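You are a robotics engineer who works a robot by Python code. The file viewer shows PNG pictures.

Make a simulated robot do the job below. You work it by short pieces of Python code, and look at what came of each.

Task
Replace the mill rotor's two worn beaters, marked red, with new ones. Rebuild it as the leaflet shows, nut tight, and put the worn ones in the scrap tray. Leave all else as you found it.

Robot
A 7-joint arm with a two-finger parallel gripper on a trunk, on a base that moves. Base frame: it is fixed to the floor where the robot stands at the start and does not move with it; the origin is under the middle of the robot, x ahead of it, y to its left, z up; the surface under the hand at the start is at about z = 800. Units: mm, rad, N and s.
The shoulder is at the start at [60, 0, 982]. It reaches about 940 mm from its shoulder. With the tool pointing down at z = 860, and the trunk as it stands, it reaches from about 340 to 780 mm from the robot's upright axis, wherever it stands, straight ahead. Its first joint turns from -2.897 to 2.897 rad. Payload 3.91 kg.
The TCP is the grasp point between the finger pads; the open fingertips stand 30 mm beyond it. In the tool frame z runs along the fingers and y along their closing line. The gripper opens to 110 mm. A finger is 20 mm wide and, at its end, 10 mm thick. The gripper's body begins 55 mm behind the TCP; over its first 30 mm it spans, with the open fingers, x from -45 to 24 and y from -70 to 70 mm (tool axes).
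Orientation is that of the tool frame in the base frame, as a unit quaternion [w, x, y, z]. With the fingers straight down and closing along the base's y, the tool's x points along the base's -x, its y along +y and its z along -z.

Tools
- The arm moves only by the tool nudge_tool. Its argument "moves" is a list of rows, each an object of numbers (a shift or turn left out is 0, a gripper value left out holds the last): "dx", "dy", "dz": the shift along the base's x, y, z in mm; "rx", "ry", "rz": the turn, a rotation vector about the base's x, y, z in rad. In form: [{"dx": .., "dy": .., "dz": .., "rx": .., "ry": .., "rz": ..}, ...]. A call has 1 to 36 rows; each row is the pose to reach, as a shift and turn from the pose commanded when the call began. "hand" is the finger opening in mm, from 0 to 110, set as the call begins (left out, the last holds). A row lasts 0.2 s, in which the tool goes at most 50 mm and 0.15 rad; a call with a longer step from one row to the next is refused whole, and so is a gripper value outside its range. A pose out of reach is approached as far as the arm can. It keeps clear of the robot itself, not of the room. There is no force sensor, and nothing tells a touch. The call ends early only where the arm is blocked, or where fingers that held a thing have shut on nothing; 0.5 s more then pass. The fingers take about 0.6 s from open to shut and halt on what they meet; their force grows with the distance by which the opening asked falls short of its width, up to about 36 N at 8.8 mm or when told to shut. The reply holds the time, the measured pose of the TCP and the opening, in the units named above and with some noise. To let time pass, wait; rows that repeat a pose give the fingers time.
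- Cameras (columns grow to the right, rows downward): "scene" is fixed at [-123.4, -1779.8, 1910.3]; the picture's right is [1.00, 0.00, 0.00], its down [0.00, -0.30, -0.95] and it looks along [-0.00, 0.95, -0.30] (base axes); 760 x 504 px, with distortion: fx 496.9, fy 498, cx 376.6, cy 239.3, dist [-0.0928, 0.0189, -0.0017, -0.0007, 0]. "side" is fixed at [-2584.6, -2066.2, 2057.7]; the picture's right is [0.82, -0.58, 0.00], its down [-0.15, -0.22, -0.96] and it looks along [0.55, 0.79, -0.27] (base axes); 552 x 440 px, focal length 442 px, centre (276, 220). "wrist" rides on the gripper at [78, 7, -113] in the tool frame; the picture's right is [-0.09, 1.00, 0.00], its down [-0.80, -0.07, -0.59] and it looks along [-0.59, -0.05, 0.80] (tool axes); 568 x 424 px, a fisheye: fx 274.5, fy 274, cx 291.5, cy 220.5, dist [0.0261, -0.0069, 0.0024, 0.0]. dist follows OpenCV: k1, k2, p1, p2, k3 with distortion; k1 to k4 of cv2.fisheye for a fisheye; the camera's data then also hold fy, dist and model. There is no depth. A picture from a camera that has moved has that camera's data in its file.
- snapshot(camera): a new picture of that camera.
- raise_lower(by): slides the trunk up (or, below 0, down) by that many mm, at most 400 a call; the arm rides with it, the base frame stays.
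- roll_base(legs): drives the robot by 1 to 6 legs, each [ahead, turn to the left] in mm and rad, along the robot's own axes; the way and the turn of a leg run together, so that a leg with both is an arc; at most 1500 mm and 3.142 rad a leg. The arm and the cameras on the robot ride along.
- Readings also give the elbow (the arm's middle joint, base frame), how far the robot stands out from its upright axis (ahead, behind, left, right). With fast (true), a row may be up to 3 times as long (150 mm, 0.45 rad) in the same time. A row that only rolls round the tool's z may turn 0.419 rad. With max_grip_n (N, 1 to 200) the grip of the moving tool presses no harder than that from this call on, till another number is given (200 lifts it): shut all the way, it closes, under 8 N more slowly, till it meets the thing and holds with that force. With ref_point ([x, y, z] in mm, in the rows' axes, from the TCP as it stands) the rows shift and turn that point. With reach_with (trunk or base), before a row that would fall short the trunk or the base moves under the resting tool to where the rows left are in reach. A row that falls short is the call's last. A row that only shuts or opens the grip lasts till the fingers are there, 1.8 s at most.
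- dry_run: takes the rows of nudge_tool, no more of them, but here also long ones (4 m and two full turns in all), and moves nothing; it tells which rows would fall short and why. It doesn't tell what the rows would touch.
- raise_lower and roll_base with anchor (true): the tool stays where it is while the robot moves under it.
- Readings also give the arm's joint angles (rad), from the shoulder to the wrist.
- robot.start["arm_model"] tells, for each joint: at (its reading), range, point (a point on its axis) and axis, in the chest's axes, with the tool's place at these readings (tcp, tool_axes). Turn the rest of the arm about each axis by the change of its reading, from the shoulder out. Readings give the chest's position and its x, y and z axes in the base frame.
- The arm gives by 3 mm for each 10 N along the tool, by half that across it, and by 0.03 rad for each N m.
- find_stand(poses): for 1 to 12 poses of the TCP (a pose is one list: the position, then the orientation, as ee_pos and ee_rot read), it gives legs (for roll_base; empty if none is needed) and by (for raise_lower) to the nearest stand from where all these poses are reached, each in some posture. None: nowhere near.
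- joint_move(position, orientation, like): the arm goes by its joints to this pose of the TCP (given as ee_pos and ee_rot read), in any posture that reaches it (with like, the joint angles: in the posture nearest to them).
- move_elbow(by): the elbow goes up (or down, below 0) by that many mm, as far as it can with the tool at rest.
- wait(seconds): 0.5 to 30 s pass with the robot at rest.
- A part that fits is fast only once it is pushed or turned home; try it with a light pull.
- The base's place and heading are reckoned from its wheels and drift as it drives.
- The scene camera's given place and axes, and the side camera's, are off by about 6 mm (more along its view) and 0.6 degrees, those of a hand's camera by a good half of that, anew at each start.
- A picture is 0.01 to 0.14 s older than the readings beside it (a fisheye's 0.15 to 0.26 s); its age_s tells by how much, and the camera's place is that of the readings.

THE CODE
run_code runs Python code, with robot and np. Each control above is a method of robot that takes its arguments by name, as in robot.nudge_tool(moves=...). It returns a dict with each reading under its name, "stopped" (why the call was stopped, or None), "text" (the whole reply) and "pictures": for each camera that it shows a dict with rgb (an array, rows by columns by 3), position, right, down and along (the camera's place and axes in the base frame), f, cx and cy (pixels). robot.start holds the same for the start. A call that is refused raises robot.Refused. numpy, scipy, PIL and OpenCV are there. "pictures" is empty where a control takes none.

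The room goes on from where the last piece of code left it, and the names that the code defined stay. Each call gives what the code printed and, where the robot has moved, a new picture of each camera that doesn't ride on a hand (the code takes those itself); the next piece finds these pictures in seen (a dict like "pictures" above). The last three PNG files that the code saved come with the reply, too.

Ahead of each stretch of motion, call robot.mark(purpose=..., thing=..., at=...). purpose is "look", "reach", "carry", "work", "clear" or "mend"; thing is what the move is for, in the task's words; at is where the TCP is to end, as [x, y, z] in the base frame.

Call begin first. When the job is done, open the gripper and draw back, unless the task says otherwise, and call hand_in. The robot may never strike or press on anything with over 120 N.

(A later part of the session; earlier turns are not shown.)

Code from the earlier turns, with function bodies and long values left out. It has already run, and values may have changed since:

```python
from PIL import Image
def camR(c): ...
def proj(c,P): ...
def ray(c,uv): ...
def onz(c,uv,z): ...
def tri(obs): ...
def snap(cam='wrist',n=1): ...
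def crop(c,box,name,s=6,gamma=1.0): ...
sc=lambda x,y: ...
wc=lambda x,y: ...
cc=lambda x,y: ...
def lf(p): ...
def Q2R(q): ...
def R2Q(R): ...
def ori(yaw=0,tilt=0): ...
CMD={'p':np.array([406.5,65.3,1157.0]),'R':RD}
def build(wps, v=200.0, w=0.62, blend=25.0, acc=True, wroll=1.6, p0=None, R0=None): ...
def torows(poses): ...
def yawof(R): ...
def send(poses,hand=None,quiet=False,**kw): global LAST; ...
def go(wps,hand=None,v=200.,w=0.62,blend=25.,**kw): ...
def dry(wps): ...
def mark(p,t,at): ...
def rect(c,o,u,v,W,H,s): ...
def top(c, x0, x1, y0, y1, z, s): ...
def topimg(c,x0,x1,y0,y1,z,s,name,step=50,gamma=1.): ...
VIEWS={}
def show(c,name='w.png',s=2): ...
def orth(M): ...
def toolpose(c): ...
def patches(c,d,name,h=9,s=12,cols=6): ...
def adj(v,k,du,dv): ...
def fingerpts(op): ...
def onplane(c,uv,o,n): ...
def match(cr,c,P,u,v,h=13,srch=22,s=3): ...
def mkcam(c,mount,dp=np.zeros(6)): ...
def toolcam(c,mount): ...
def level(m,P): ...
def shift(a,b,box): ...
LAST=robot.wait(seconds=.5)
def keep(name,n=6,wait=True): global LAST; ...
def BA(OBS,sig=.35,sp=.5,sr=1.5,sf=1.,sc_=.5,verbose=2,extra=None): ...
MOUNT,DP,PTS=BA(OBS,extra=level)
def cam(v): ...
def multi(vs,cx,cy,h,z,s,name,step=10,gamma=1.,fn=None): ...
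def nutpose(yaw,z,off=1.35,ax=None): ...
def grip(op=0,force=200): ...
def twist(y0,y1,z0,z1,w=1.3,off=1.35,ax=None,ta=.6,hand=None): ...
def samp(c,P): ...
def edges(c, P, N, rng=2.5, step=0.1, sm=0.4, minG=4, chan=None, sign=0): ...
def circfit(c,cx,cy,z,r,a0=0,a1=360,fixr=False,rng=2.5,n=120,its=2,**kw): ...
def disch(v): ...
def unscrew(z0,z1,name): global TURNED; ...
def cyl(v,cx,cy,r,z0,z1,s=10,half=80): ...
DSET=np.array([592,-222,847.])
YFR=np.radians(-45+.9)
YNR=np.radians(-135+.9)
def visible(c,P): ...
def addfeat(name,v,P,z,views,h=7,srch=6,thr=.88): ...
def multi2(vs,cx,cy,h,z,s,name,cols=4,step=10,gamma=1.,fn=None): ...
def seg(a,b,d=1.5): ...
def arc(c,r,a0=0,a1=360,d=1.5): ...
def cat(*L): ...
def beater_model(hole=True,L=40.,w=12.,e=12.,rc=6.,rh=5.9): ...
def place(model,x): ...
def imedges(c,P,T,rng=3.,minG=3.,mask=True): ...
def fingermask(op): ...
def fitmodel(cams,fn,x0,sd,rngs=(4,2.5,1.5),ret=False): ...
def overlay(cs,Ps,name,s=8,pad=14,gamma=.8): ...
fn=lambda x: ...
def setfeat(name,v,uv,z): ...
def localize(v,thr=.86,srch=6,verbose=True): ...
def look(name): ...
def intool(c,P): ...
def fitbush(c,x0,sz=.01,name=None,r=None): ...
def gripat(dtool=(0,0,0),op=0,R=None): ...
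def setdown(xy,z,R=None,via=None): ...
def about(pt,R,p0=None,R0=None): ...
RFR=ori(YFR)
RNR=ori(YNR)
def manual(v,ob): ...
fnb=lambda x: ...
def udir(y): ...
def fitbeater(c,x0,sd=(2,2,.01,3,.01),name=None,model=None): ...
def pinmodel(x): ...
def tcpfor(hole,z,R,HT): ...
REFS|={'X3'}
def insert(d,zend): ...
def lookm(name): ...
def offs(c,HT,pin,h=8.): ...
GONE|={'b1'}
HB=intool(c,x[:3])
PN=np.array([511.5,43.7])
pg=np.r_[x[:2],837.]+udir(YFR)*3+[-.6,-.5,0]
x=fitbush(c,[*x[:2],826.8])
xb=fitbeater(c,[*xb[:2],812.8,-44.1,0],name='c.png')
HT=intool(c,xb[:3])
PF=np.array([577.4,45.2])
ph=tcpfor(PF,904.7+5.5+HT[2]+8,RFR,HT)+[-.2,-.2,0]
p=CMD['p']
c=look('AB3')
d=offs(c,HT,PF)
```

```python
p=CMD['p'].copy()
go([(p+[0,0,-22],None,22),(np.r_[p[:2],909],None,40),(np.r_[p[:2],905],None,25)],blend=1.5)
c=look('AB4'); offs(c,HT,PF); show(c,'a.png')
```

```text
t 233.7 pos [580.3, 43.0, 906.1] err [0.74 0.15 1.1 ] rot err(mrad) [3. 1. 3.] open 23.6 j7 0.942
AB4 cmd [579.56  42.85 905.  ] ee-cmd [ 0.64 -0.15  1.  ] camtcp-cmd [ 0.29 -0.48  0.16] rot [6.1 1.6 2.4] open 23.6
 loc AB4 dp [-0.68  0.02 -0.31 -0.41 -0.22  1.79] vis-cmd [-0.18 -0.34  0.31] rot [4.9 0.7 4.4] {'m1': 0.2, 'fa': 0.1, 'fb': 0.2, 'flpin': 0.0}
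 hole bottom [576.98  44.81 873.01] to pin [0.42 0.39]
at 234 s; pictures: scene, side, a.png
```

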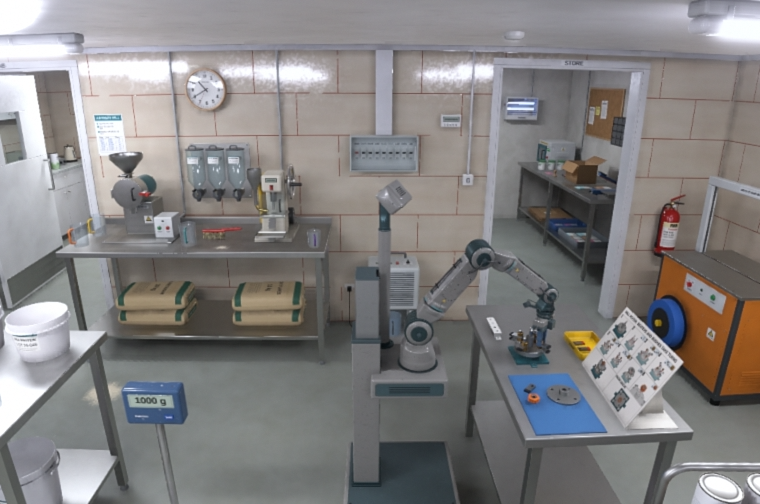

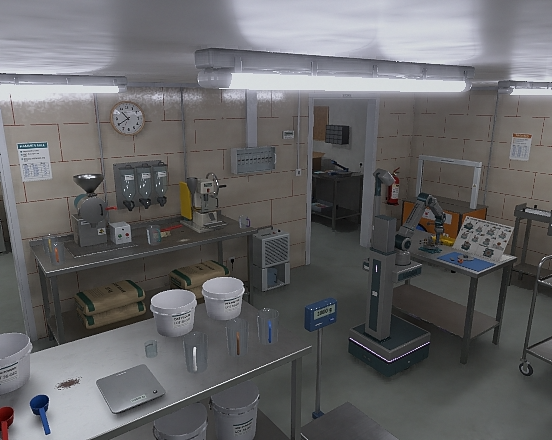

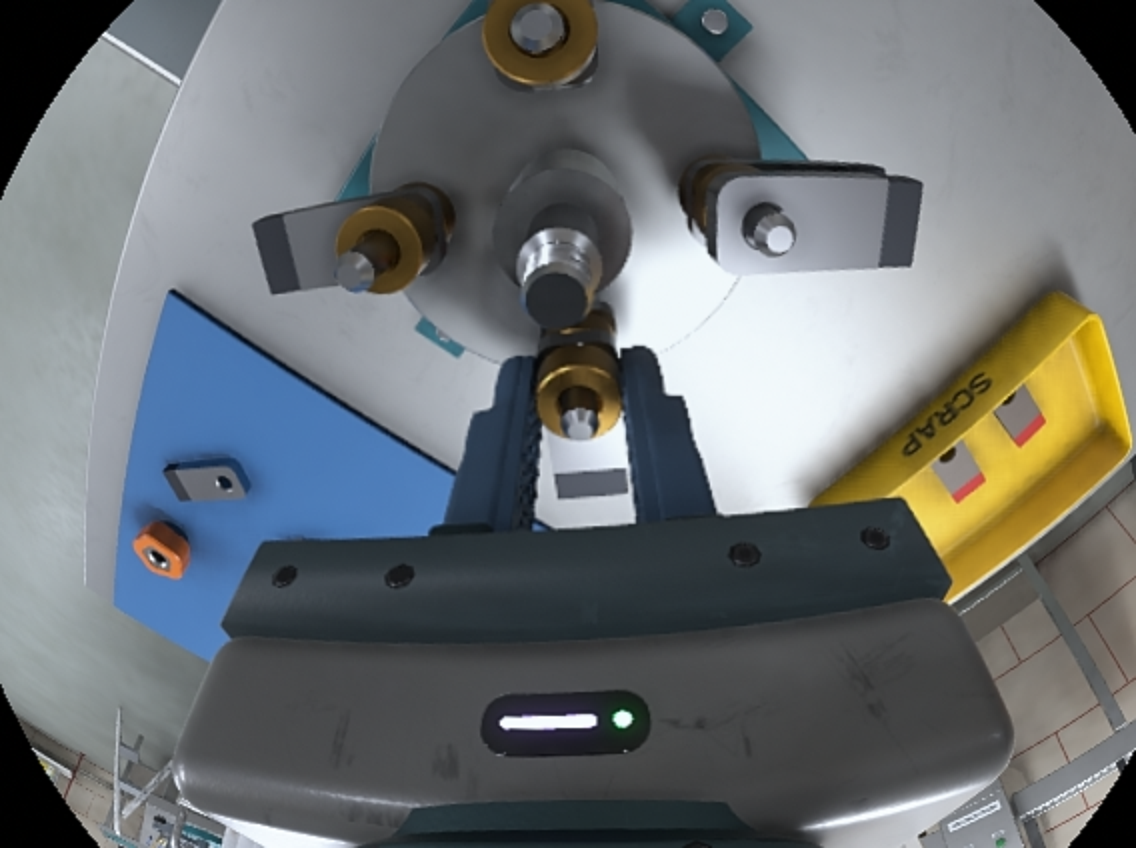

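```python
print('NR pin top',onz(cam('AB4'),wc(350,273),904.7))
mark('clear','beater and bush of the far right pin',CMD['p']+[0,0,48])
grip(38)
x=fitbeater(cam('U5'),[488.4,-163.2,812.8,225.8,0])
pg=np.r_[x[:2],836.5]+udir(YNR)*20+[-.6,.3,0]
mark('reach','top beater of the near right pin',pg)
p=CMD['p']
go([(p+[0,0,48],None,120),([565,-25,955],ori(-1.05)),(pg+[5,8,62],ori(YNR+.08)),(pg+[0,0,32],RNR),(pg,RNR,60)],v=170,w=.68,blend=12)
c=lookm('AC1'); x=fitbeater(c,x,name='c.png')
```

```text
NR pin top [509.88  43.01 904.7 ]
t 234.8 pos [580.1, 42.0, 902.9] err [ 0.54 -0.85 -2.1 ] rot err(mrad) [-2.  1.  3.] open 38.6 j7 0.949
 beater [ 488.25 -163.19  812.8   226.14   -0.  ] (96, 96) hole in tool [20.4  -0.17 23.65] yaw in tool deg 0.27
t 239.0 pos [474.3, -175.5, 835.5] err [ 0.57  1.75 -1.  ] rot err(mrad) [ 2. -4.  3.] open 38.6 j7 1.813
AC1 cmd [ 473.73 -177.25  836.5 ] ee-cmd [ 0.57  1.75 -1.  ] camtcp-cmd [0.73 0.68 0.58] rot [ 1.1 -1.   1.7] open 38.6
 beater [ 488.35 -162.78  812.8   226.21   -0.  ] (96, 97) hole in tool [19.12  0.77 23.49] yaw in tool deg 0.18
at 239 s; pictures: scene, side, c.png
```

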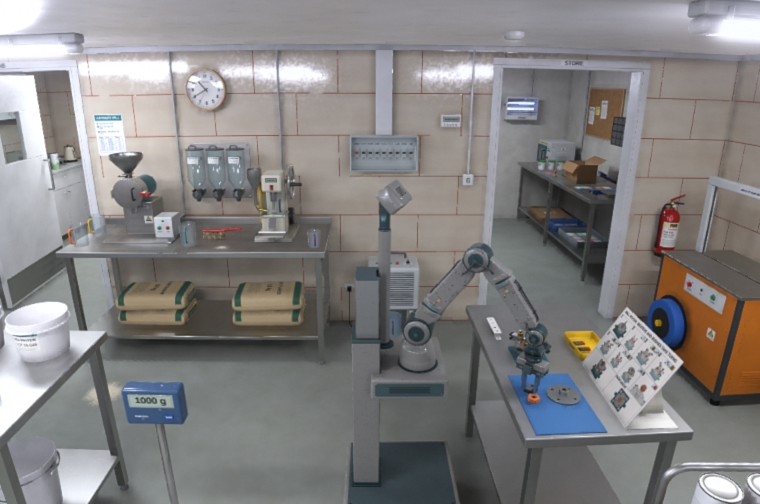

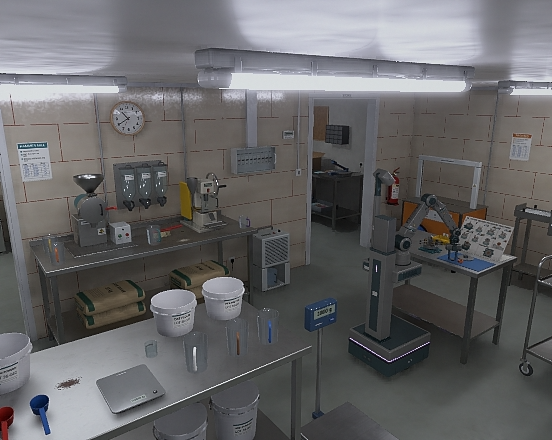

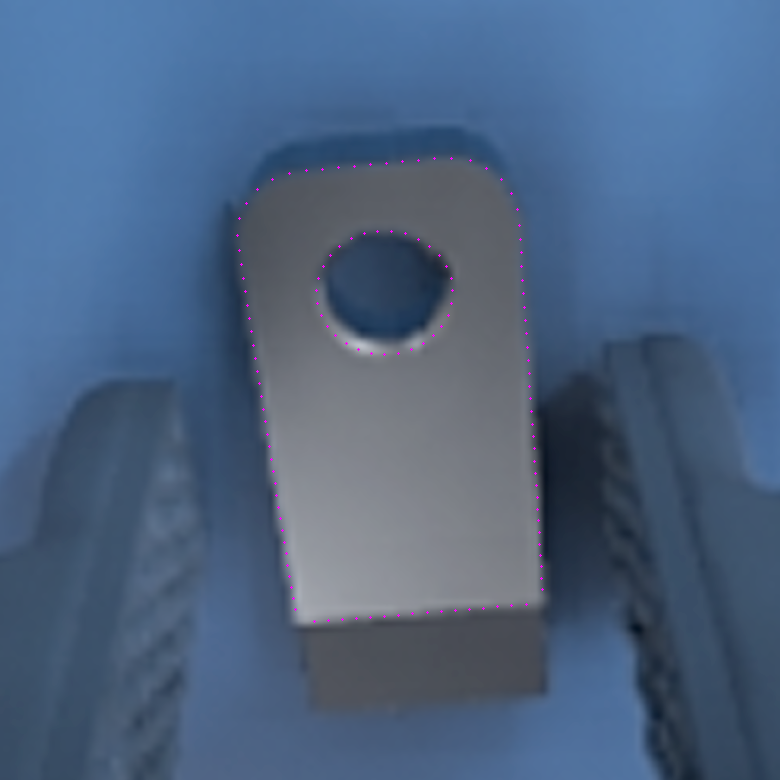

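```python
multi2(['R1','X5','AB4','AA4'],511,44,13,904.7,14,'b.png',cols=4,step=5,gamma=.7)
gripat((0,.7,0))
assert 22<LAST['opening']<24
c=lookm('AC2'); x=fitbeater(c,x); HT=intool(c,x[:3])
PN=np.array([510.8,43.3])
mark('carry','top beater of the near right pin',tcpfor(PN,918,RNR,HT))
ph=tcpfor(PN,941.7,RNR,HT)+[-1.1,-.2,0]
p=CMD['p']
go([(p+[0,0,30],None,110),([488,-60,952],None),(ph+[0,0,22],None),(ph,None,60)],v=170,blend=16)
c=look('AC3'); x=fitbeater(c,[*PN,c['tp'][2]-HT[2],226,0]); HT=intool(c,x[:3]); d=offs(c,HT,PN); crop(c,(245,110,335,220),'a.png',8,gamma=.7)
```

```text
t 240.0 pos [474.4, -175.5, 835.4] err [ 0.17  2.24 -1.1 ] rot err(mrad) [ 2. -4.  3.] open 23.4 j7 1.812
AC2 cmd [ 474.23 -177.74  836.5 ] ee-cmd [ 0.17  2.24 -1.1 ] camtcp-cmd [0.27 1.14 0.57] rot [ 0.8 -1.4  1.7] open 23.4
 beater [ 487.83 -162.25  812.8   226.26   -0.  ] (51, 51) hole in tool [19.1  -0.02 23.44] yaw in tool deg 0.24
t 243.2 pos [498.3, 29.7, 941.2] err [ 1.87  0.33 -0.5 ] rot err(mrad) [0. 0. 3.] open 23.4 j7 2.363
AC3 cmd [496.43  29.37 941.7 ] ee-cmd [ 1.97  0.03 -0.1 ] camtcp-cmd [ 0.64 -0.03  1.08] rot [ 0.9 -1.2 -0.4] open 23.4
 loc AC3 dp [-0.03  0.03 -0.49  0.16  1.61  0.82] vis-cmd [ 1.38  0.   -0.04] rot [ 1.4 -0.8  1.9] {'Lfin': 0.3, 'm2': 0.3, 'r1': 0.2, 'rs': 0.2, 'una': 0.2, 'unb': 0.2}
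 beater [511.09  43.17 918.22 226.33  -0.  ] (48, 50) hole in tool [19.12 -0.01 23.47] yaw in tool deg 0.32
 hole bottom [511.1   43.18 910.22] to pin [-0.3   0.12]
at 244 s; pictures: scene, side, b.png, a.png
```

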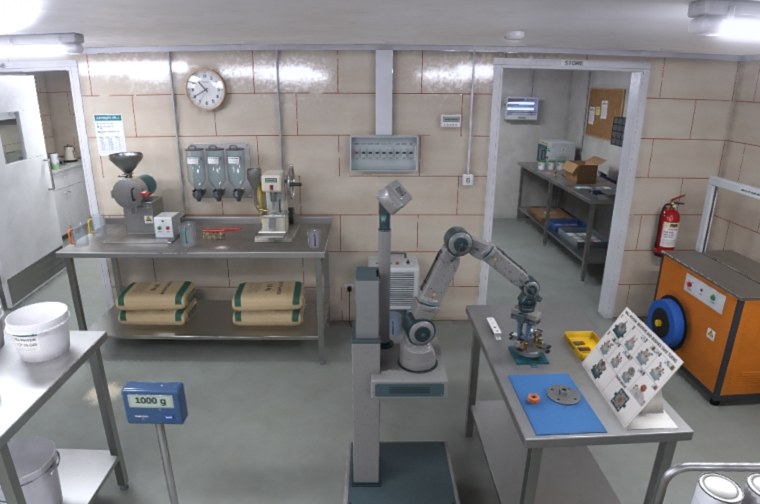

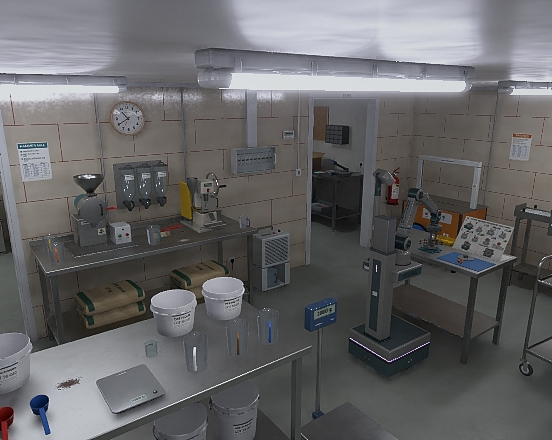

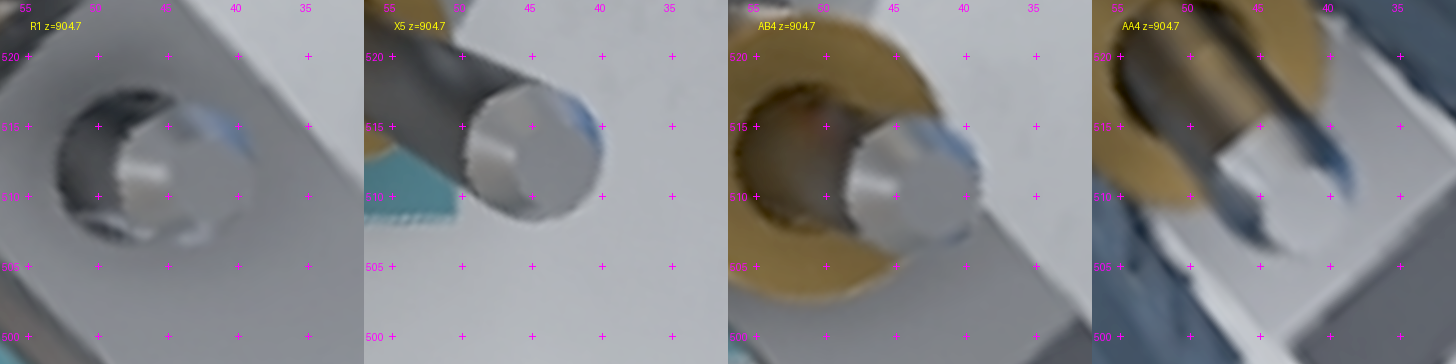

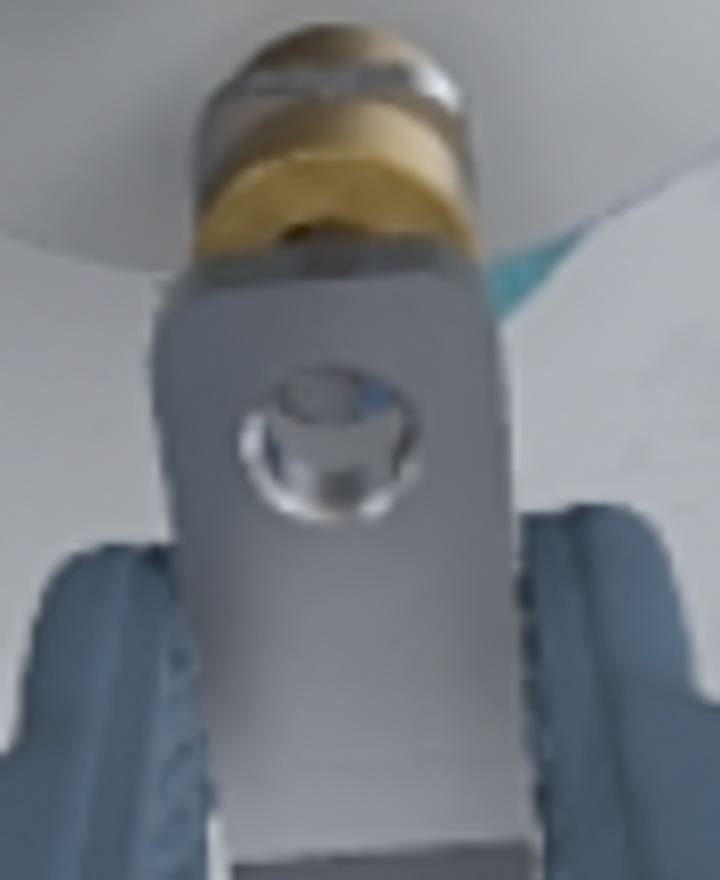

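```python
p=CMD['p']+[-.8,-.3,0]
go([(p+[0,0,-2],None,14),(p+[0,0,-13],None,22),(np.r_[p[:2]+[1.2,.9],918.],None,22)],blend=1.5)
c=look('AC4'); offs(c,HT,PN); crop(c,(230,110,350,250),'a.png',6)
assert abs(c['tp'][2]-918.3)<2.5
```

```text
t 245.4 pos [496.8, 29.4, 918.1] err [-0.03 -0.57  0.1 ] rot err(mrad) [ 2. -4.  3.] open 23.4 j7 2.356
AC4 cmd [496.83  29.97 918.  ] ee-cmd [-0.13 -0.57  0.1 ] camtcp-cmd [0.81 0.05 0.16] rot [ 2.1 -2.3  0.6] open 23.4
 loc AC4 dp [ 0.2   0.06  0.25 -0.05  1.23 -1.  ] vis-cmd [ 0.61 -0.25  0.37] rot [ 1.8 -1.7  0.6] {'m2': 0.2, 'r1': 0.3, 'rs': 0.1, 'bs2': 0.5, 'una': 0.2, 'unb': 0.3}
 hole bottom [510.78  43.52 886.94] to pin [ 0.02 -0.22]
at 246 s; pictures: scene, side, a.png
```

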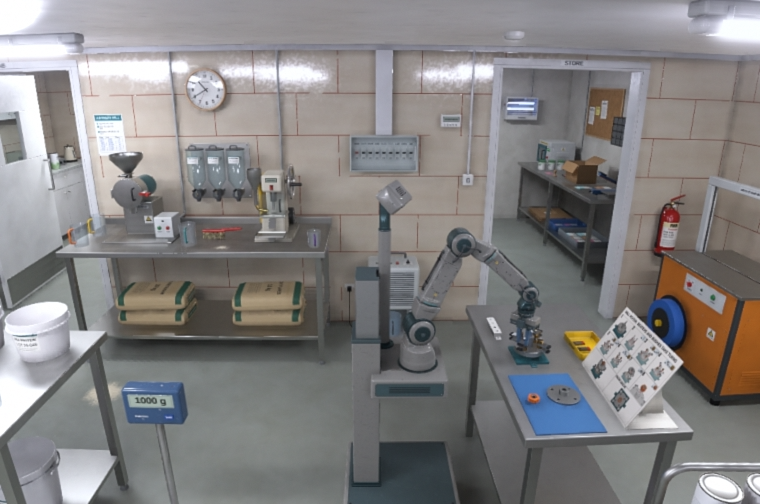

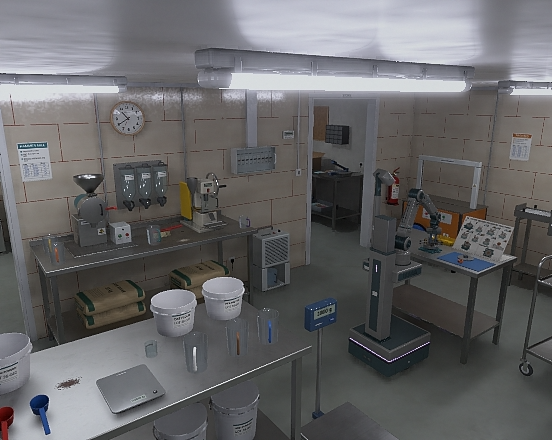

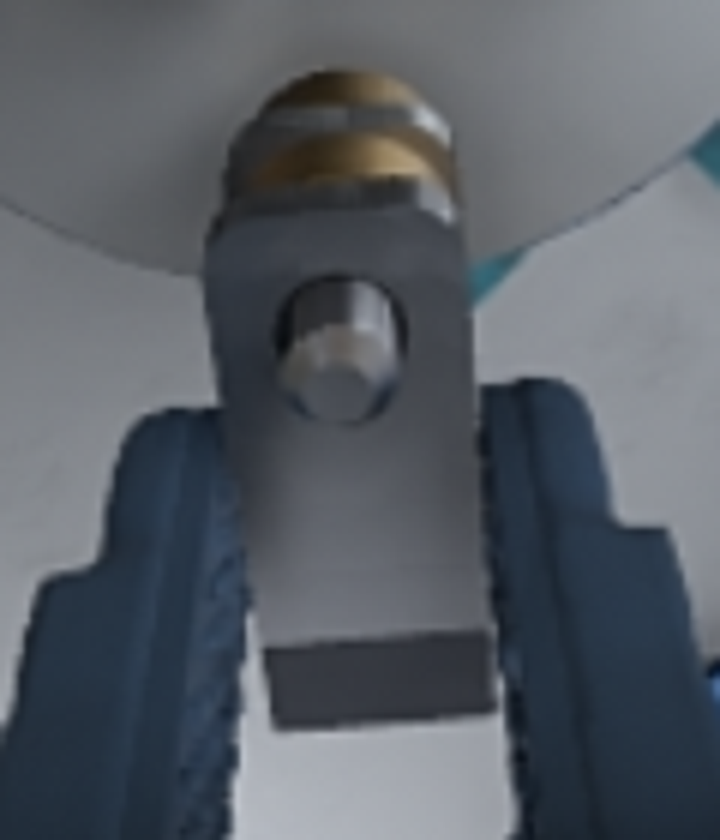

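```python
mark('clear','top beater of the near right pin',[512,25,978])
grip(40)
p=CMD['p']
go([(p+[0,0,36],None,110),([512,25,978],ori(YNR+.15))],v=150,blend=10)
c=look('AD1'); show(c,'a.png')
ims=[np.array(topimg(c,PTS[k][0]-10,PTS[k][0]+10,PTS[k][1]-10,PTS[k][1]+10,904.7,18,None,2,.7))[:355,:355] for k in ('NR','FR','NL','FL')]
Image.fromarray(np.hstack(ims)).save('b.png')
mark('reach','top disc',DSET)
pg=DSET+[0,.5,.3]
go([(pg+[-8,25,75],ori(-.1)),(pg+[0,0,38],ori(0)),(pg,ori(0),65)],v=170,w=.68,blend=14,hand=54)
c=lookm('AD2'); show(c,'c.png')
def discmodel(x,holes=(135,225),rh=5.9,R=61.5):
    return place(cat(arc([0,0,0],R,d=3.),*[arc([46*np.cos(np.radians(a)),46*np.sin(np.radians(a)),0],rh,d=rh*.17) for a in holes]),x)
def fitdisc(c,x0,name=None,holes=(135,225)):
    x,s,n=fitmodel([c],lambda x:discmodel(x[:4],holes,x[4],x[5]),[*x0,5.8,61.6],[2,2,.01,2,.3,.4])
    if name: overlay([c],discmodel(x[:4],holes,x[4],x[5])[0],name)
    d=c['tR'].inv().apply(udir(np.radians(x[3])))
    print(' disc',x,n,'centre in tool',intool(c,x[:3]),'yaw in tool deg',np.degrees(np.arctan2(d[1],-d[0])).round(2)); return x
for v,z in (('N',903.6),('N1',903.6)): fitdisc(cam(v),[544,77.2,z,.9])
x=fitdisc(c,[592,-221.5,813.2,.9])
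```

```text
t 246.5 pos [496.9, 29.2, 917.7] err [ 0.07 -0.77 -0.3 ] rot err(mrad) [ 2. -4.  3.] open 40.6 j7 2.356
t 248.0 pos [511.3, 24.2, 979.2] err [-0.7 -0.8  1.2] rot err(mrad) [ 1.  3. -1.] open 40.6 j7 2.215
AD1 cmd [512.  25. 978.] ee-cmd [-0.7 -0.5  1. ] camtcp-cmd [-0.33  0.88  0.35] rot [ 2.8  0.3 -3. ] open 40.6
 loc AD1 dp [ 0.19  0.75  0.13  0.22 -0.47  0.33] vis-cmd [-0.36  0.87  0.86] rot [ 2.1  1.  -1.9] {'Lc': 0.2, 'Lfin': 0.2, 'm1': 0.1, 'm2': 0.2, 'r1': 0.1, 'rs': 0.1, 'ubs2': 0.6, 'una': 0.1, 'unb': 0.2}
t 253.2 pos [591.9, -221.9, 848.2] err [-0.1 -0.4  0.9] rot err(mrad) [ 2.  4. -4.] open 54.6 j7 -0.244
AD2 cmd [ 592.  -221.5  847.3] ee-cmd [-0.1 -0.1  0.6] camtcp-cmd [ 0.44 -0.43  0.09] rot [ 0.9  3.9 -2.9] open 54.6
 disc [543.94  77.4  903.6    1.37   5.84  61.81] (127, 153) centre in tool [-0.06 -0.76 33.84] yaw in tool deg 1.05
 disc [543.96  77.88 903.6    1.27   5.77  61.77] (108, 154) centre in tool [-0.12  0.36 33.77] yaw in tool deg 0.96
Traceback (most recent call last):
  File "code78", line 16, in fitdisc
    x,s,n=fitmodel([c],lambda x:discmodel(x[:4],holes,x[4],x[5]),[*x0,5.8,61.6],[2,2,.01,2,.3,.4])
          ~~~~~~~~^^^^^^^^^^^^^^^^^^^^^^^^^^^^^^^^^^^^^^^^^^^^^^^^^^^^^^^^^^^^^^^^^^^^^^^^^^^^^^^^
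  File "code35", line 46, in fitmodel
    res=least_squares(lambda x:np.r_[f(x)*wgt,(x-x0)/sd],x,x_scale=sd); x=res.x
  File "code35", line 46, in <lambda>
    res=least_squares(lambda x:np.r_[f(x)*wgt,(x-x0)/sd],x,x_scale=sd); x=res.x
                                     ~^^^
  File "code35", line 43, in f
    P,_=fn(x); return np.concatenate([(((proj(c,P)-u)*n).sum(1))[ok]/.5 for c,(u,n,ok) in zip(cams,ms)])
                                         ~~~~~~~~~^~
ValueError: operands could not be broadcast together with shapes (200,2) (201,2)
at 254 s; pictures: scene, side, a.png, b.png, c.png
```

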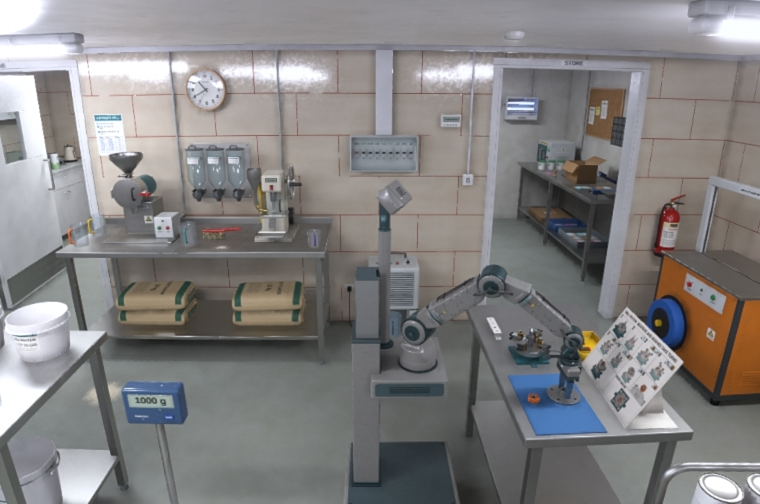

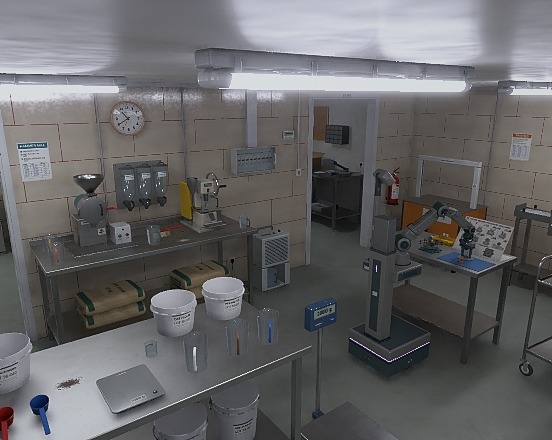

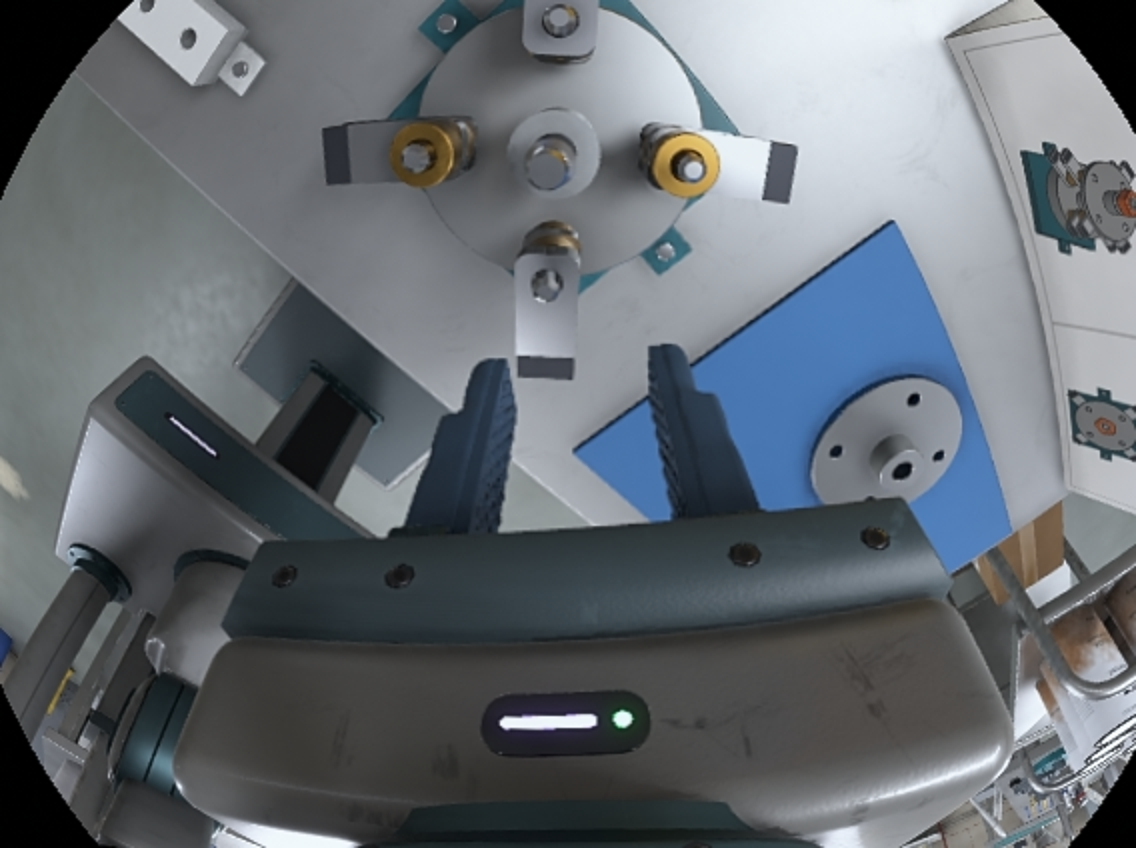

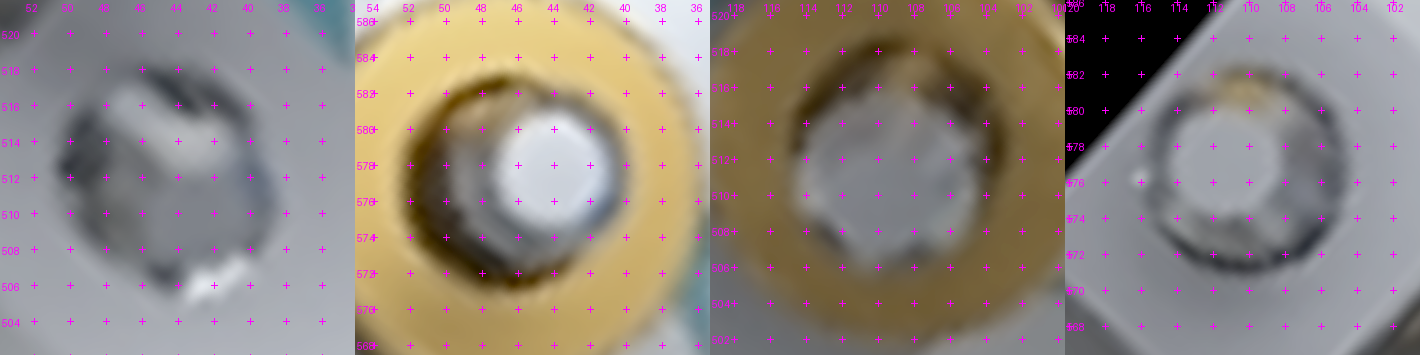

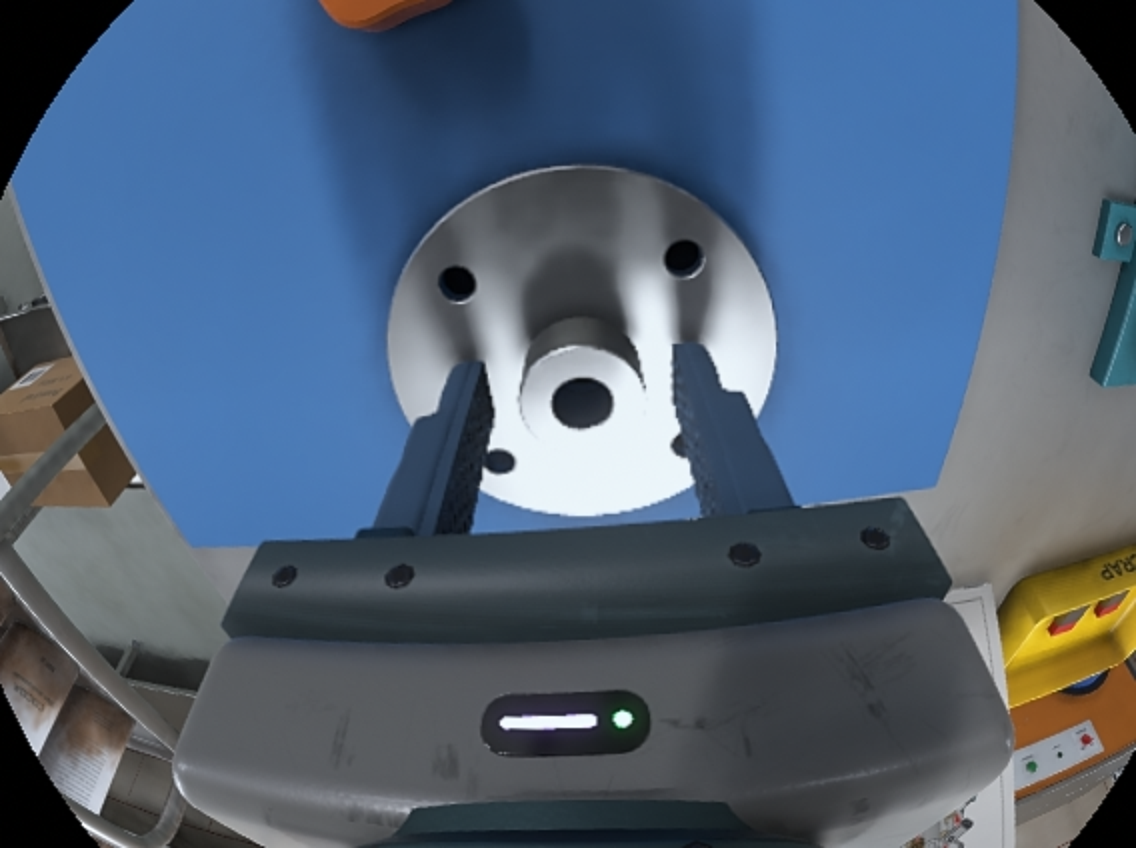

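```python
def discmodel(x,holes=(135,225),rh=5.9,R=61.5):
    return place(cat(arc([0,0,0],R,d=R*.049),*[arc([46*np.cos(np.radians(a)),46*np.sin(np.radians(a)),0],rh,d=rh*.17) for a in holes]),x)
x=fitdisc(c,[591,-221,813.2,1.2]); dt=intool(c,x[:3])
gripat((dt[0]*.8,dt[1]*.8,.3))
assert 34<LAST['opening']<37
c=lookm('AD3'); x=fitdisc(c,x[:4],name='a.png'); HD=intool(c,x[:3])
fitdisc(cam('P'),[592,-221,cam('P')['tp'][2]-33.8,1.2]); fitdisc(cam('O'),[560,-49,cam('O')['tp'][2]-33.8,1.2]); fitdisc(cam('N2'),[544,77,cam('N2')['tp'][2]-33.8,1.2])
AXY=np.array([543.9,77.2]); REFS|={'N2'}; GONE-={'na','nb'}
mark('carry','top disc',tcpfor(AXY,937.5,ori(0),HD))
ph=tcpfor(AXY,986,ori(.003),HD)+[0,-.4,0]
p=CMD['p']
go([(p+[0,0,30],None,90),([575,-100,990],None),(ph+[0,0,16],ori(.003)),(ph,None,45)],v=170,blend=14)
c=look('AD4'); x=fitdisc(c,[*AXY,c['tp'][2]-HD[2],1.2]); show(c,'b.png')
```

```text
disc [ 590.93 -221.14  813.2     0.93    5.4    61.48] (133, 159) centre in tool [ 1.11  0.56 34.45] yaw in tool deg 1.12
t 254.4 pos [592.6, -221.5, 848.3] err [ 1.48 -0.45  1.3 ] rot err(mrad) [2. 4. 2.] open 35.8 j7 -0.25
AD3 cmd [ 591.12 -221.05  847.  ] ee-cmd [ 1.48 -0.45  1.3 ] camtcp-cmd [ 1.14 -0.16  0.78] rot [ 2.3  3.8 -1. ] open 35.8
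 disc [ 591.29 -221.36  813.2     0.94    5.38   61.51] (145, 163) centre in tool [ 1.   -0.13 34.85] yaw in tool deg 0.92
 disc [ 591.63 -221.12  813.28    0.87    5.39   61.63] (135, 157) centre in tool [ 0.08 -0.09 33.8 ] yaw in tool deg 0.72
 disc [560.03 -49.71 957.89   1.04   5.46  61.31] (111, 155) centre in tool [-0.07 -0.09 33.8 ] yaw in tool deg 0.78
 disc [543.72  77.21 920.63   1.47   5.5   61.7 ] (125, 155) centre in tool [ 0.07  0.34 33.8 ] yaw in tool deg 1.18
t 259.0 pos [544.3, 75.7, 985.9] err [-0.6  -1.23 -0.1 ] rot err(mrad) [-0.  4. -3.] open 35.8 j7 0.274
AD4 cmd [544.9   76.93 986.  ] ee-cmd [-0.6  -1.13 -0.1 ] camtcp-cmd [-0.43 -1.3   0.5 ] rot [ 1.6  3.7 -3.6] open 35.8
 loc AD4 dp [-0.09  0.56 -0.43 -2.44  0.86  1.19] vis-cmd [-0.61 -0.69 -0.24] rot [-1.7  4.7 -2.1] {'m1': 0.4, 'm2': 0.3, 'r1': 0.1, 'r2': 0.2, 'r3': 0.1, 'r4': 0.1, 'rs': 0.1, 'na': 0.6, 'nb': 0.2, 'una': 0.4, 'unb': 4.2}
 disc [543.07  76.46 950.92   1.57   5.59  61.65] (136, 157) centre in tool [ 1.05  0.27 34.85] yaw in tool deg 1.52
at 260 s; pictures: scene, side, a.png, b.png
```

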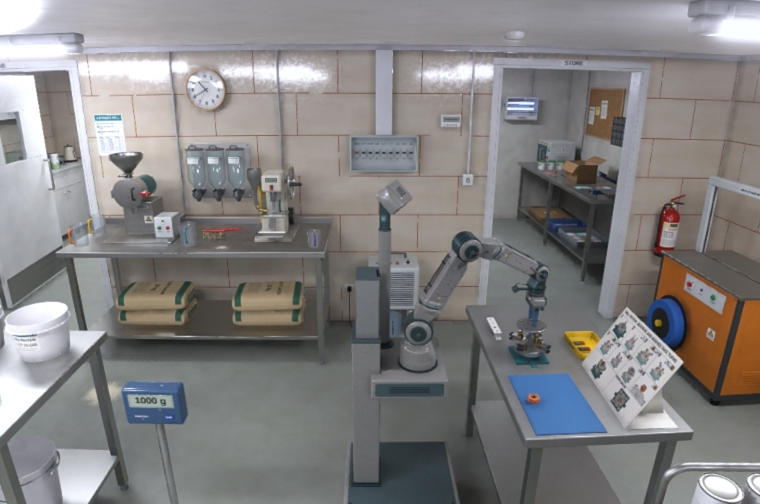

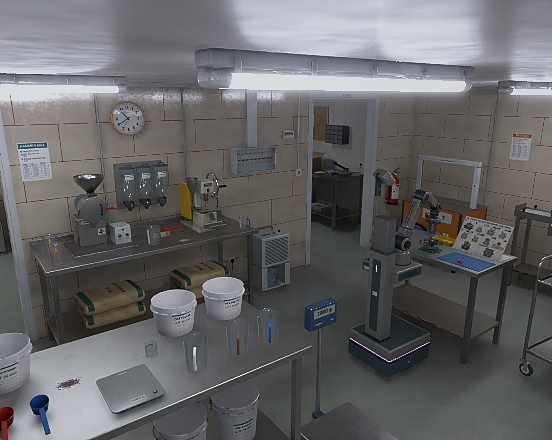

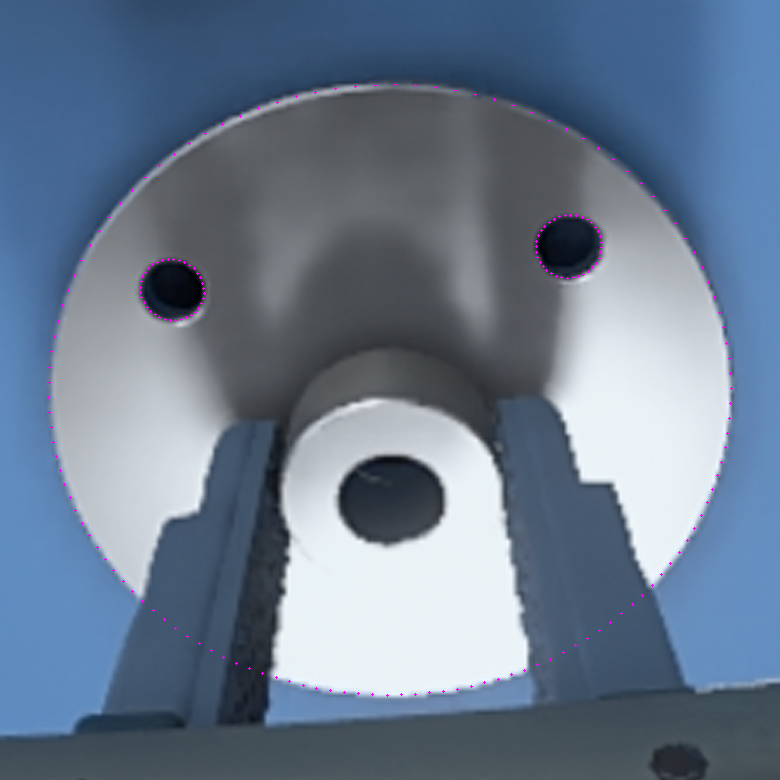

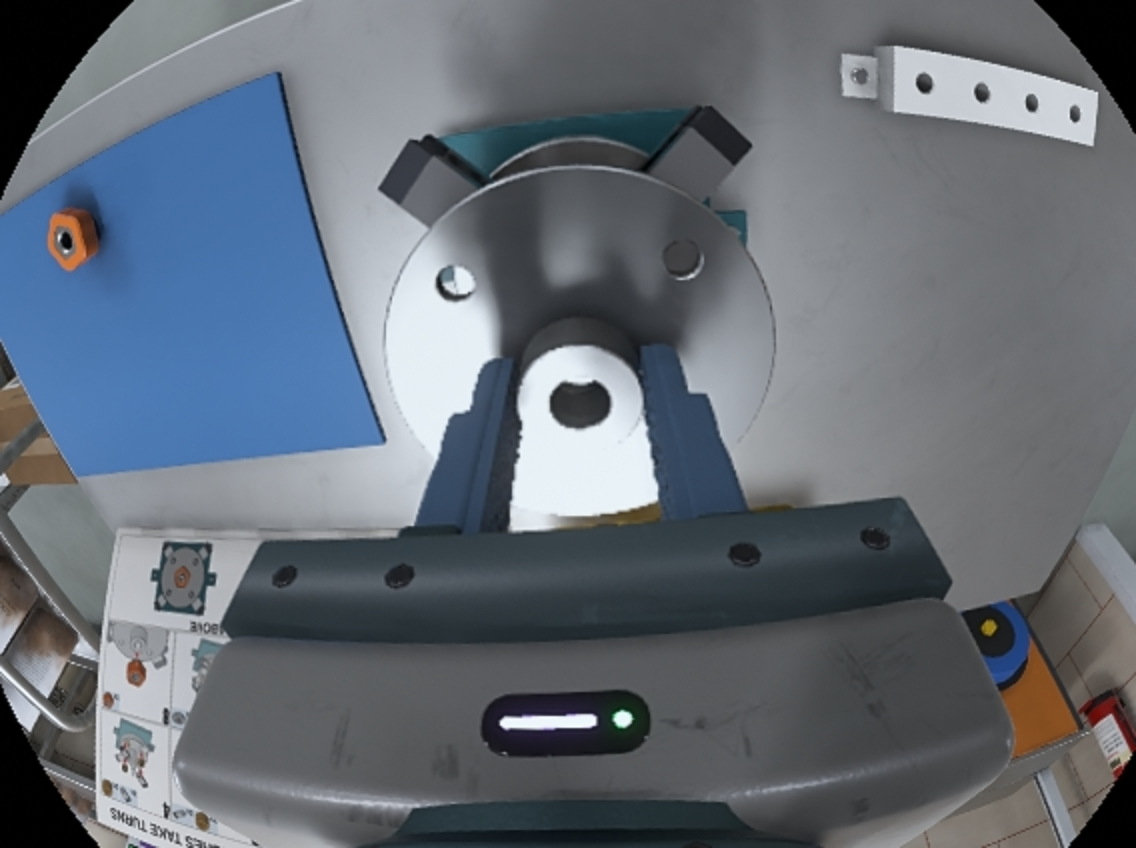

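```python
p=CMD['p']+[.7,.7,0]
go([(p+[0,0,-2],None,14),(p+[0,0,-24],None,25),(np.r_[p[:2],951.5],None,30)],blend=1.5)
c=look('AD5'); x=fitdisc(c,[*AXY,c['tp'][2]-HD[2],1.2])
Image.fromarray(np.hstack([VIEWS[v]['rgb'][100:230,200:370] for v in ('N2','AD5')])).resize((1530,585),Image.BICUBIC).save('a.png')
```

```text
t 261.6 pos [545.5, 78.1, 951.1] err [-0.1   0.47 -0.4 ] rot err(mrad) [-0.  6. -3.] open 35.8 j7 0.309
AD5 cmd [545.6   77.63 951.5 ] ee-cmd [-0.1   0.47 -0.4 ] camtcp-cmd [ 0.62 -1.54 -0.53] rot [-0.2  6.9 -2.9] open 35.8
 loc AD5 dp [-0.39  0.64  0.24 -1.81  0.87  0.7 ] vis-cmd [-0.1   0.11 -0.21] rot [-1.9  7.3 -2.3] {'m1': 0.3, 'm2': 0.3, 'r1': 0.2, 'r2': 0.1, 'r3': 0.2, 'rs': 0.1, 'fb': 0.7, 'na': 0.9, 'nb': 0.7, 'una': 0.6, 'unb': 5.5}
 disc [544.14  77.97 916.44   1.56   5.52  61.57] (123, 153) centre in tool [ 1.11  0.3  34.85] yaw in tool deg 1.52
at 262 s; pictures: scene, side, a.png
```

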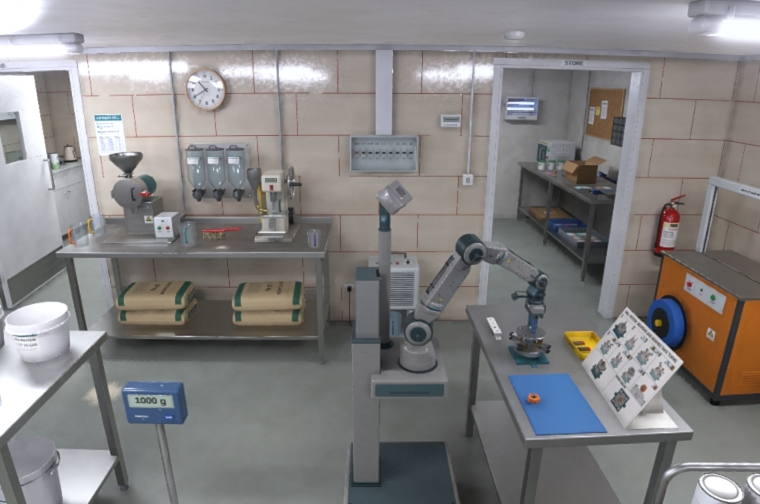

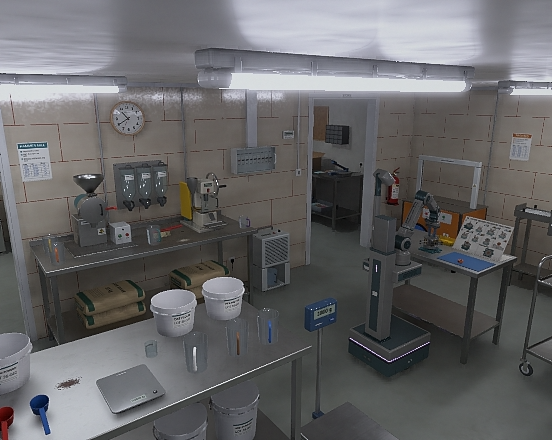

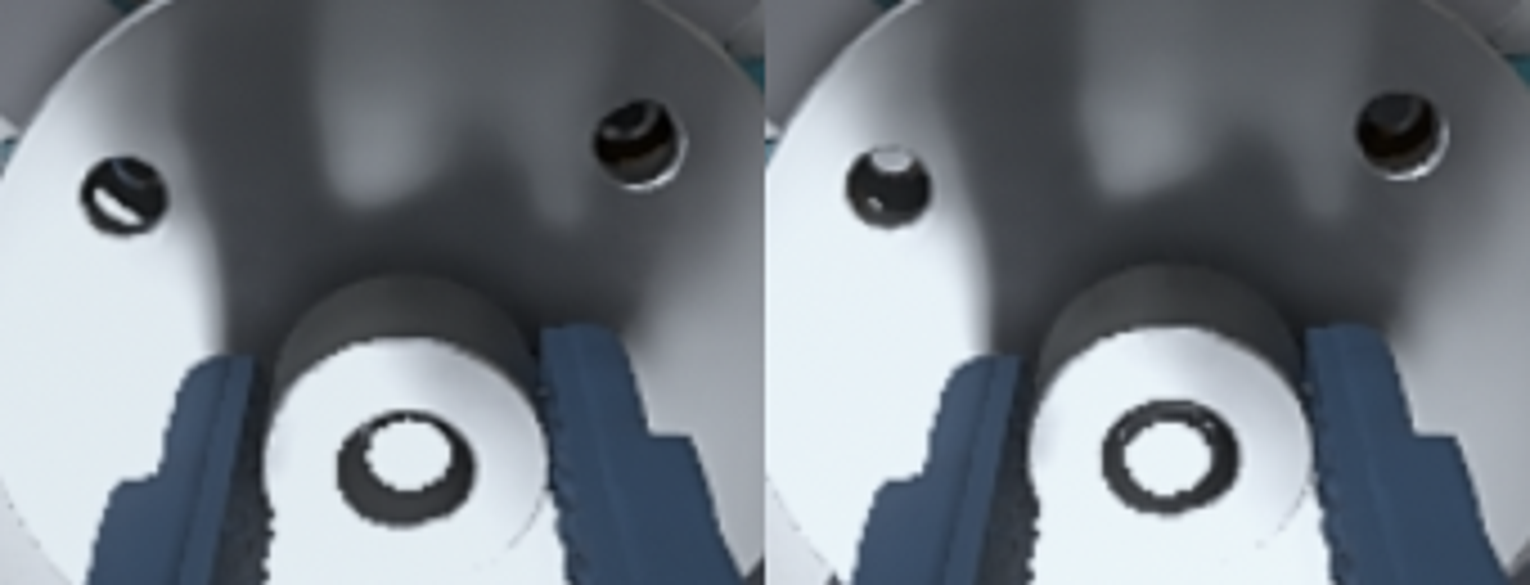

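```python
p=CMD['p']+[-.7,-1.2,0]
go([(p+[0,0,-1.5],None,10),(np.r_[p[:2],942.],None,10)],blend=1)
ez=LAST['ee_pos'][2]-942
if ez<2.5:
    mark('work','top disc',np.r_[p[:2],938.4])
    go([(np.r_[p[:2],935.5],None,12)])
c=look('AD6'); x=fitdisc(c,[*AXY,c['tp'][2]-HD[2],1.2])
Image.fromarray(np.hstack([VIEWS[v]['rgb'][40:270,150:420] for v in ('N1','AD6')])).resize((1620,690),Image.BICUBIC).save('a.png')
```

```text
t 263.7 pos [545.3, 76.7, 942.0] err [0.4  0.27 0.  ] rot err(mrad) [ 2.  4. -3.] open 35.8 j7 0.309
t 264.9 pos [545.4, 76.2, 938.7] err [ 0.5  -0.23  3.2 ] rot err(mrad) [-0.  4. -3.] open 35.8 j7 0.312
AD6 cmd [544.9   76.43 935.5 ] ee-cmd [ 0.5  -0.23  3.2 ] camtcp-cmd [0.3  1.03 3.57] rot [ 4.3  2.6 -3.4] open 35.8
 loc AD6 dp [-0.51  0.55 -0.33 -4.68 -0.04  0.6 ] vis-cmd [-0.14  0.89  3.03] rot [-1.5  3.3 -2.6] {'m1': 0.4, 'm2': 0.2, 'r1': 0.1, 'r2': 0.0, 'r3': 0.1, 'rs': 0.3, 'fb': 1.4, 'na': 0.6, 'nb': 0.3, 'una': 0.7, 'unb': 6.3}
 disc [543.77  77.57 903.68   1.18   5.92  61.69] (120, 155) centre in tool [ 0.87  0.3  34.85] yaw in tool deg 1.16
at 265 s; pictures: scene, side, a.png
```

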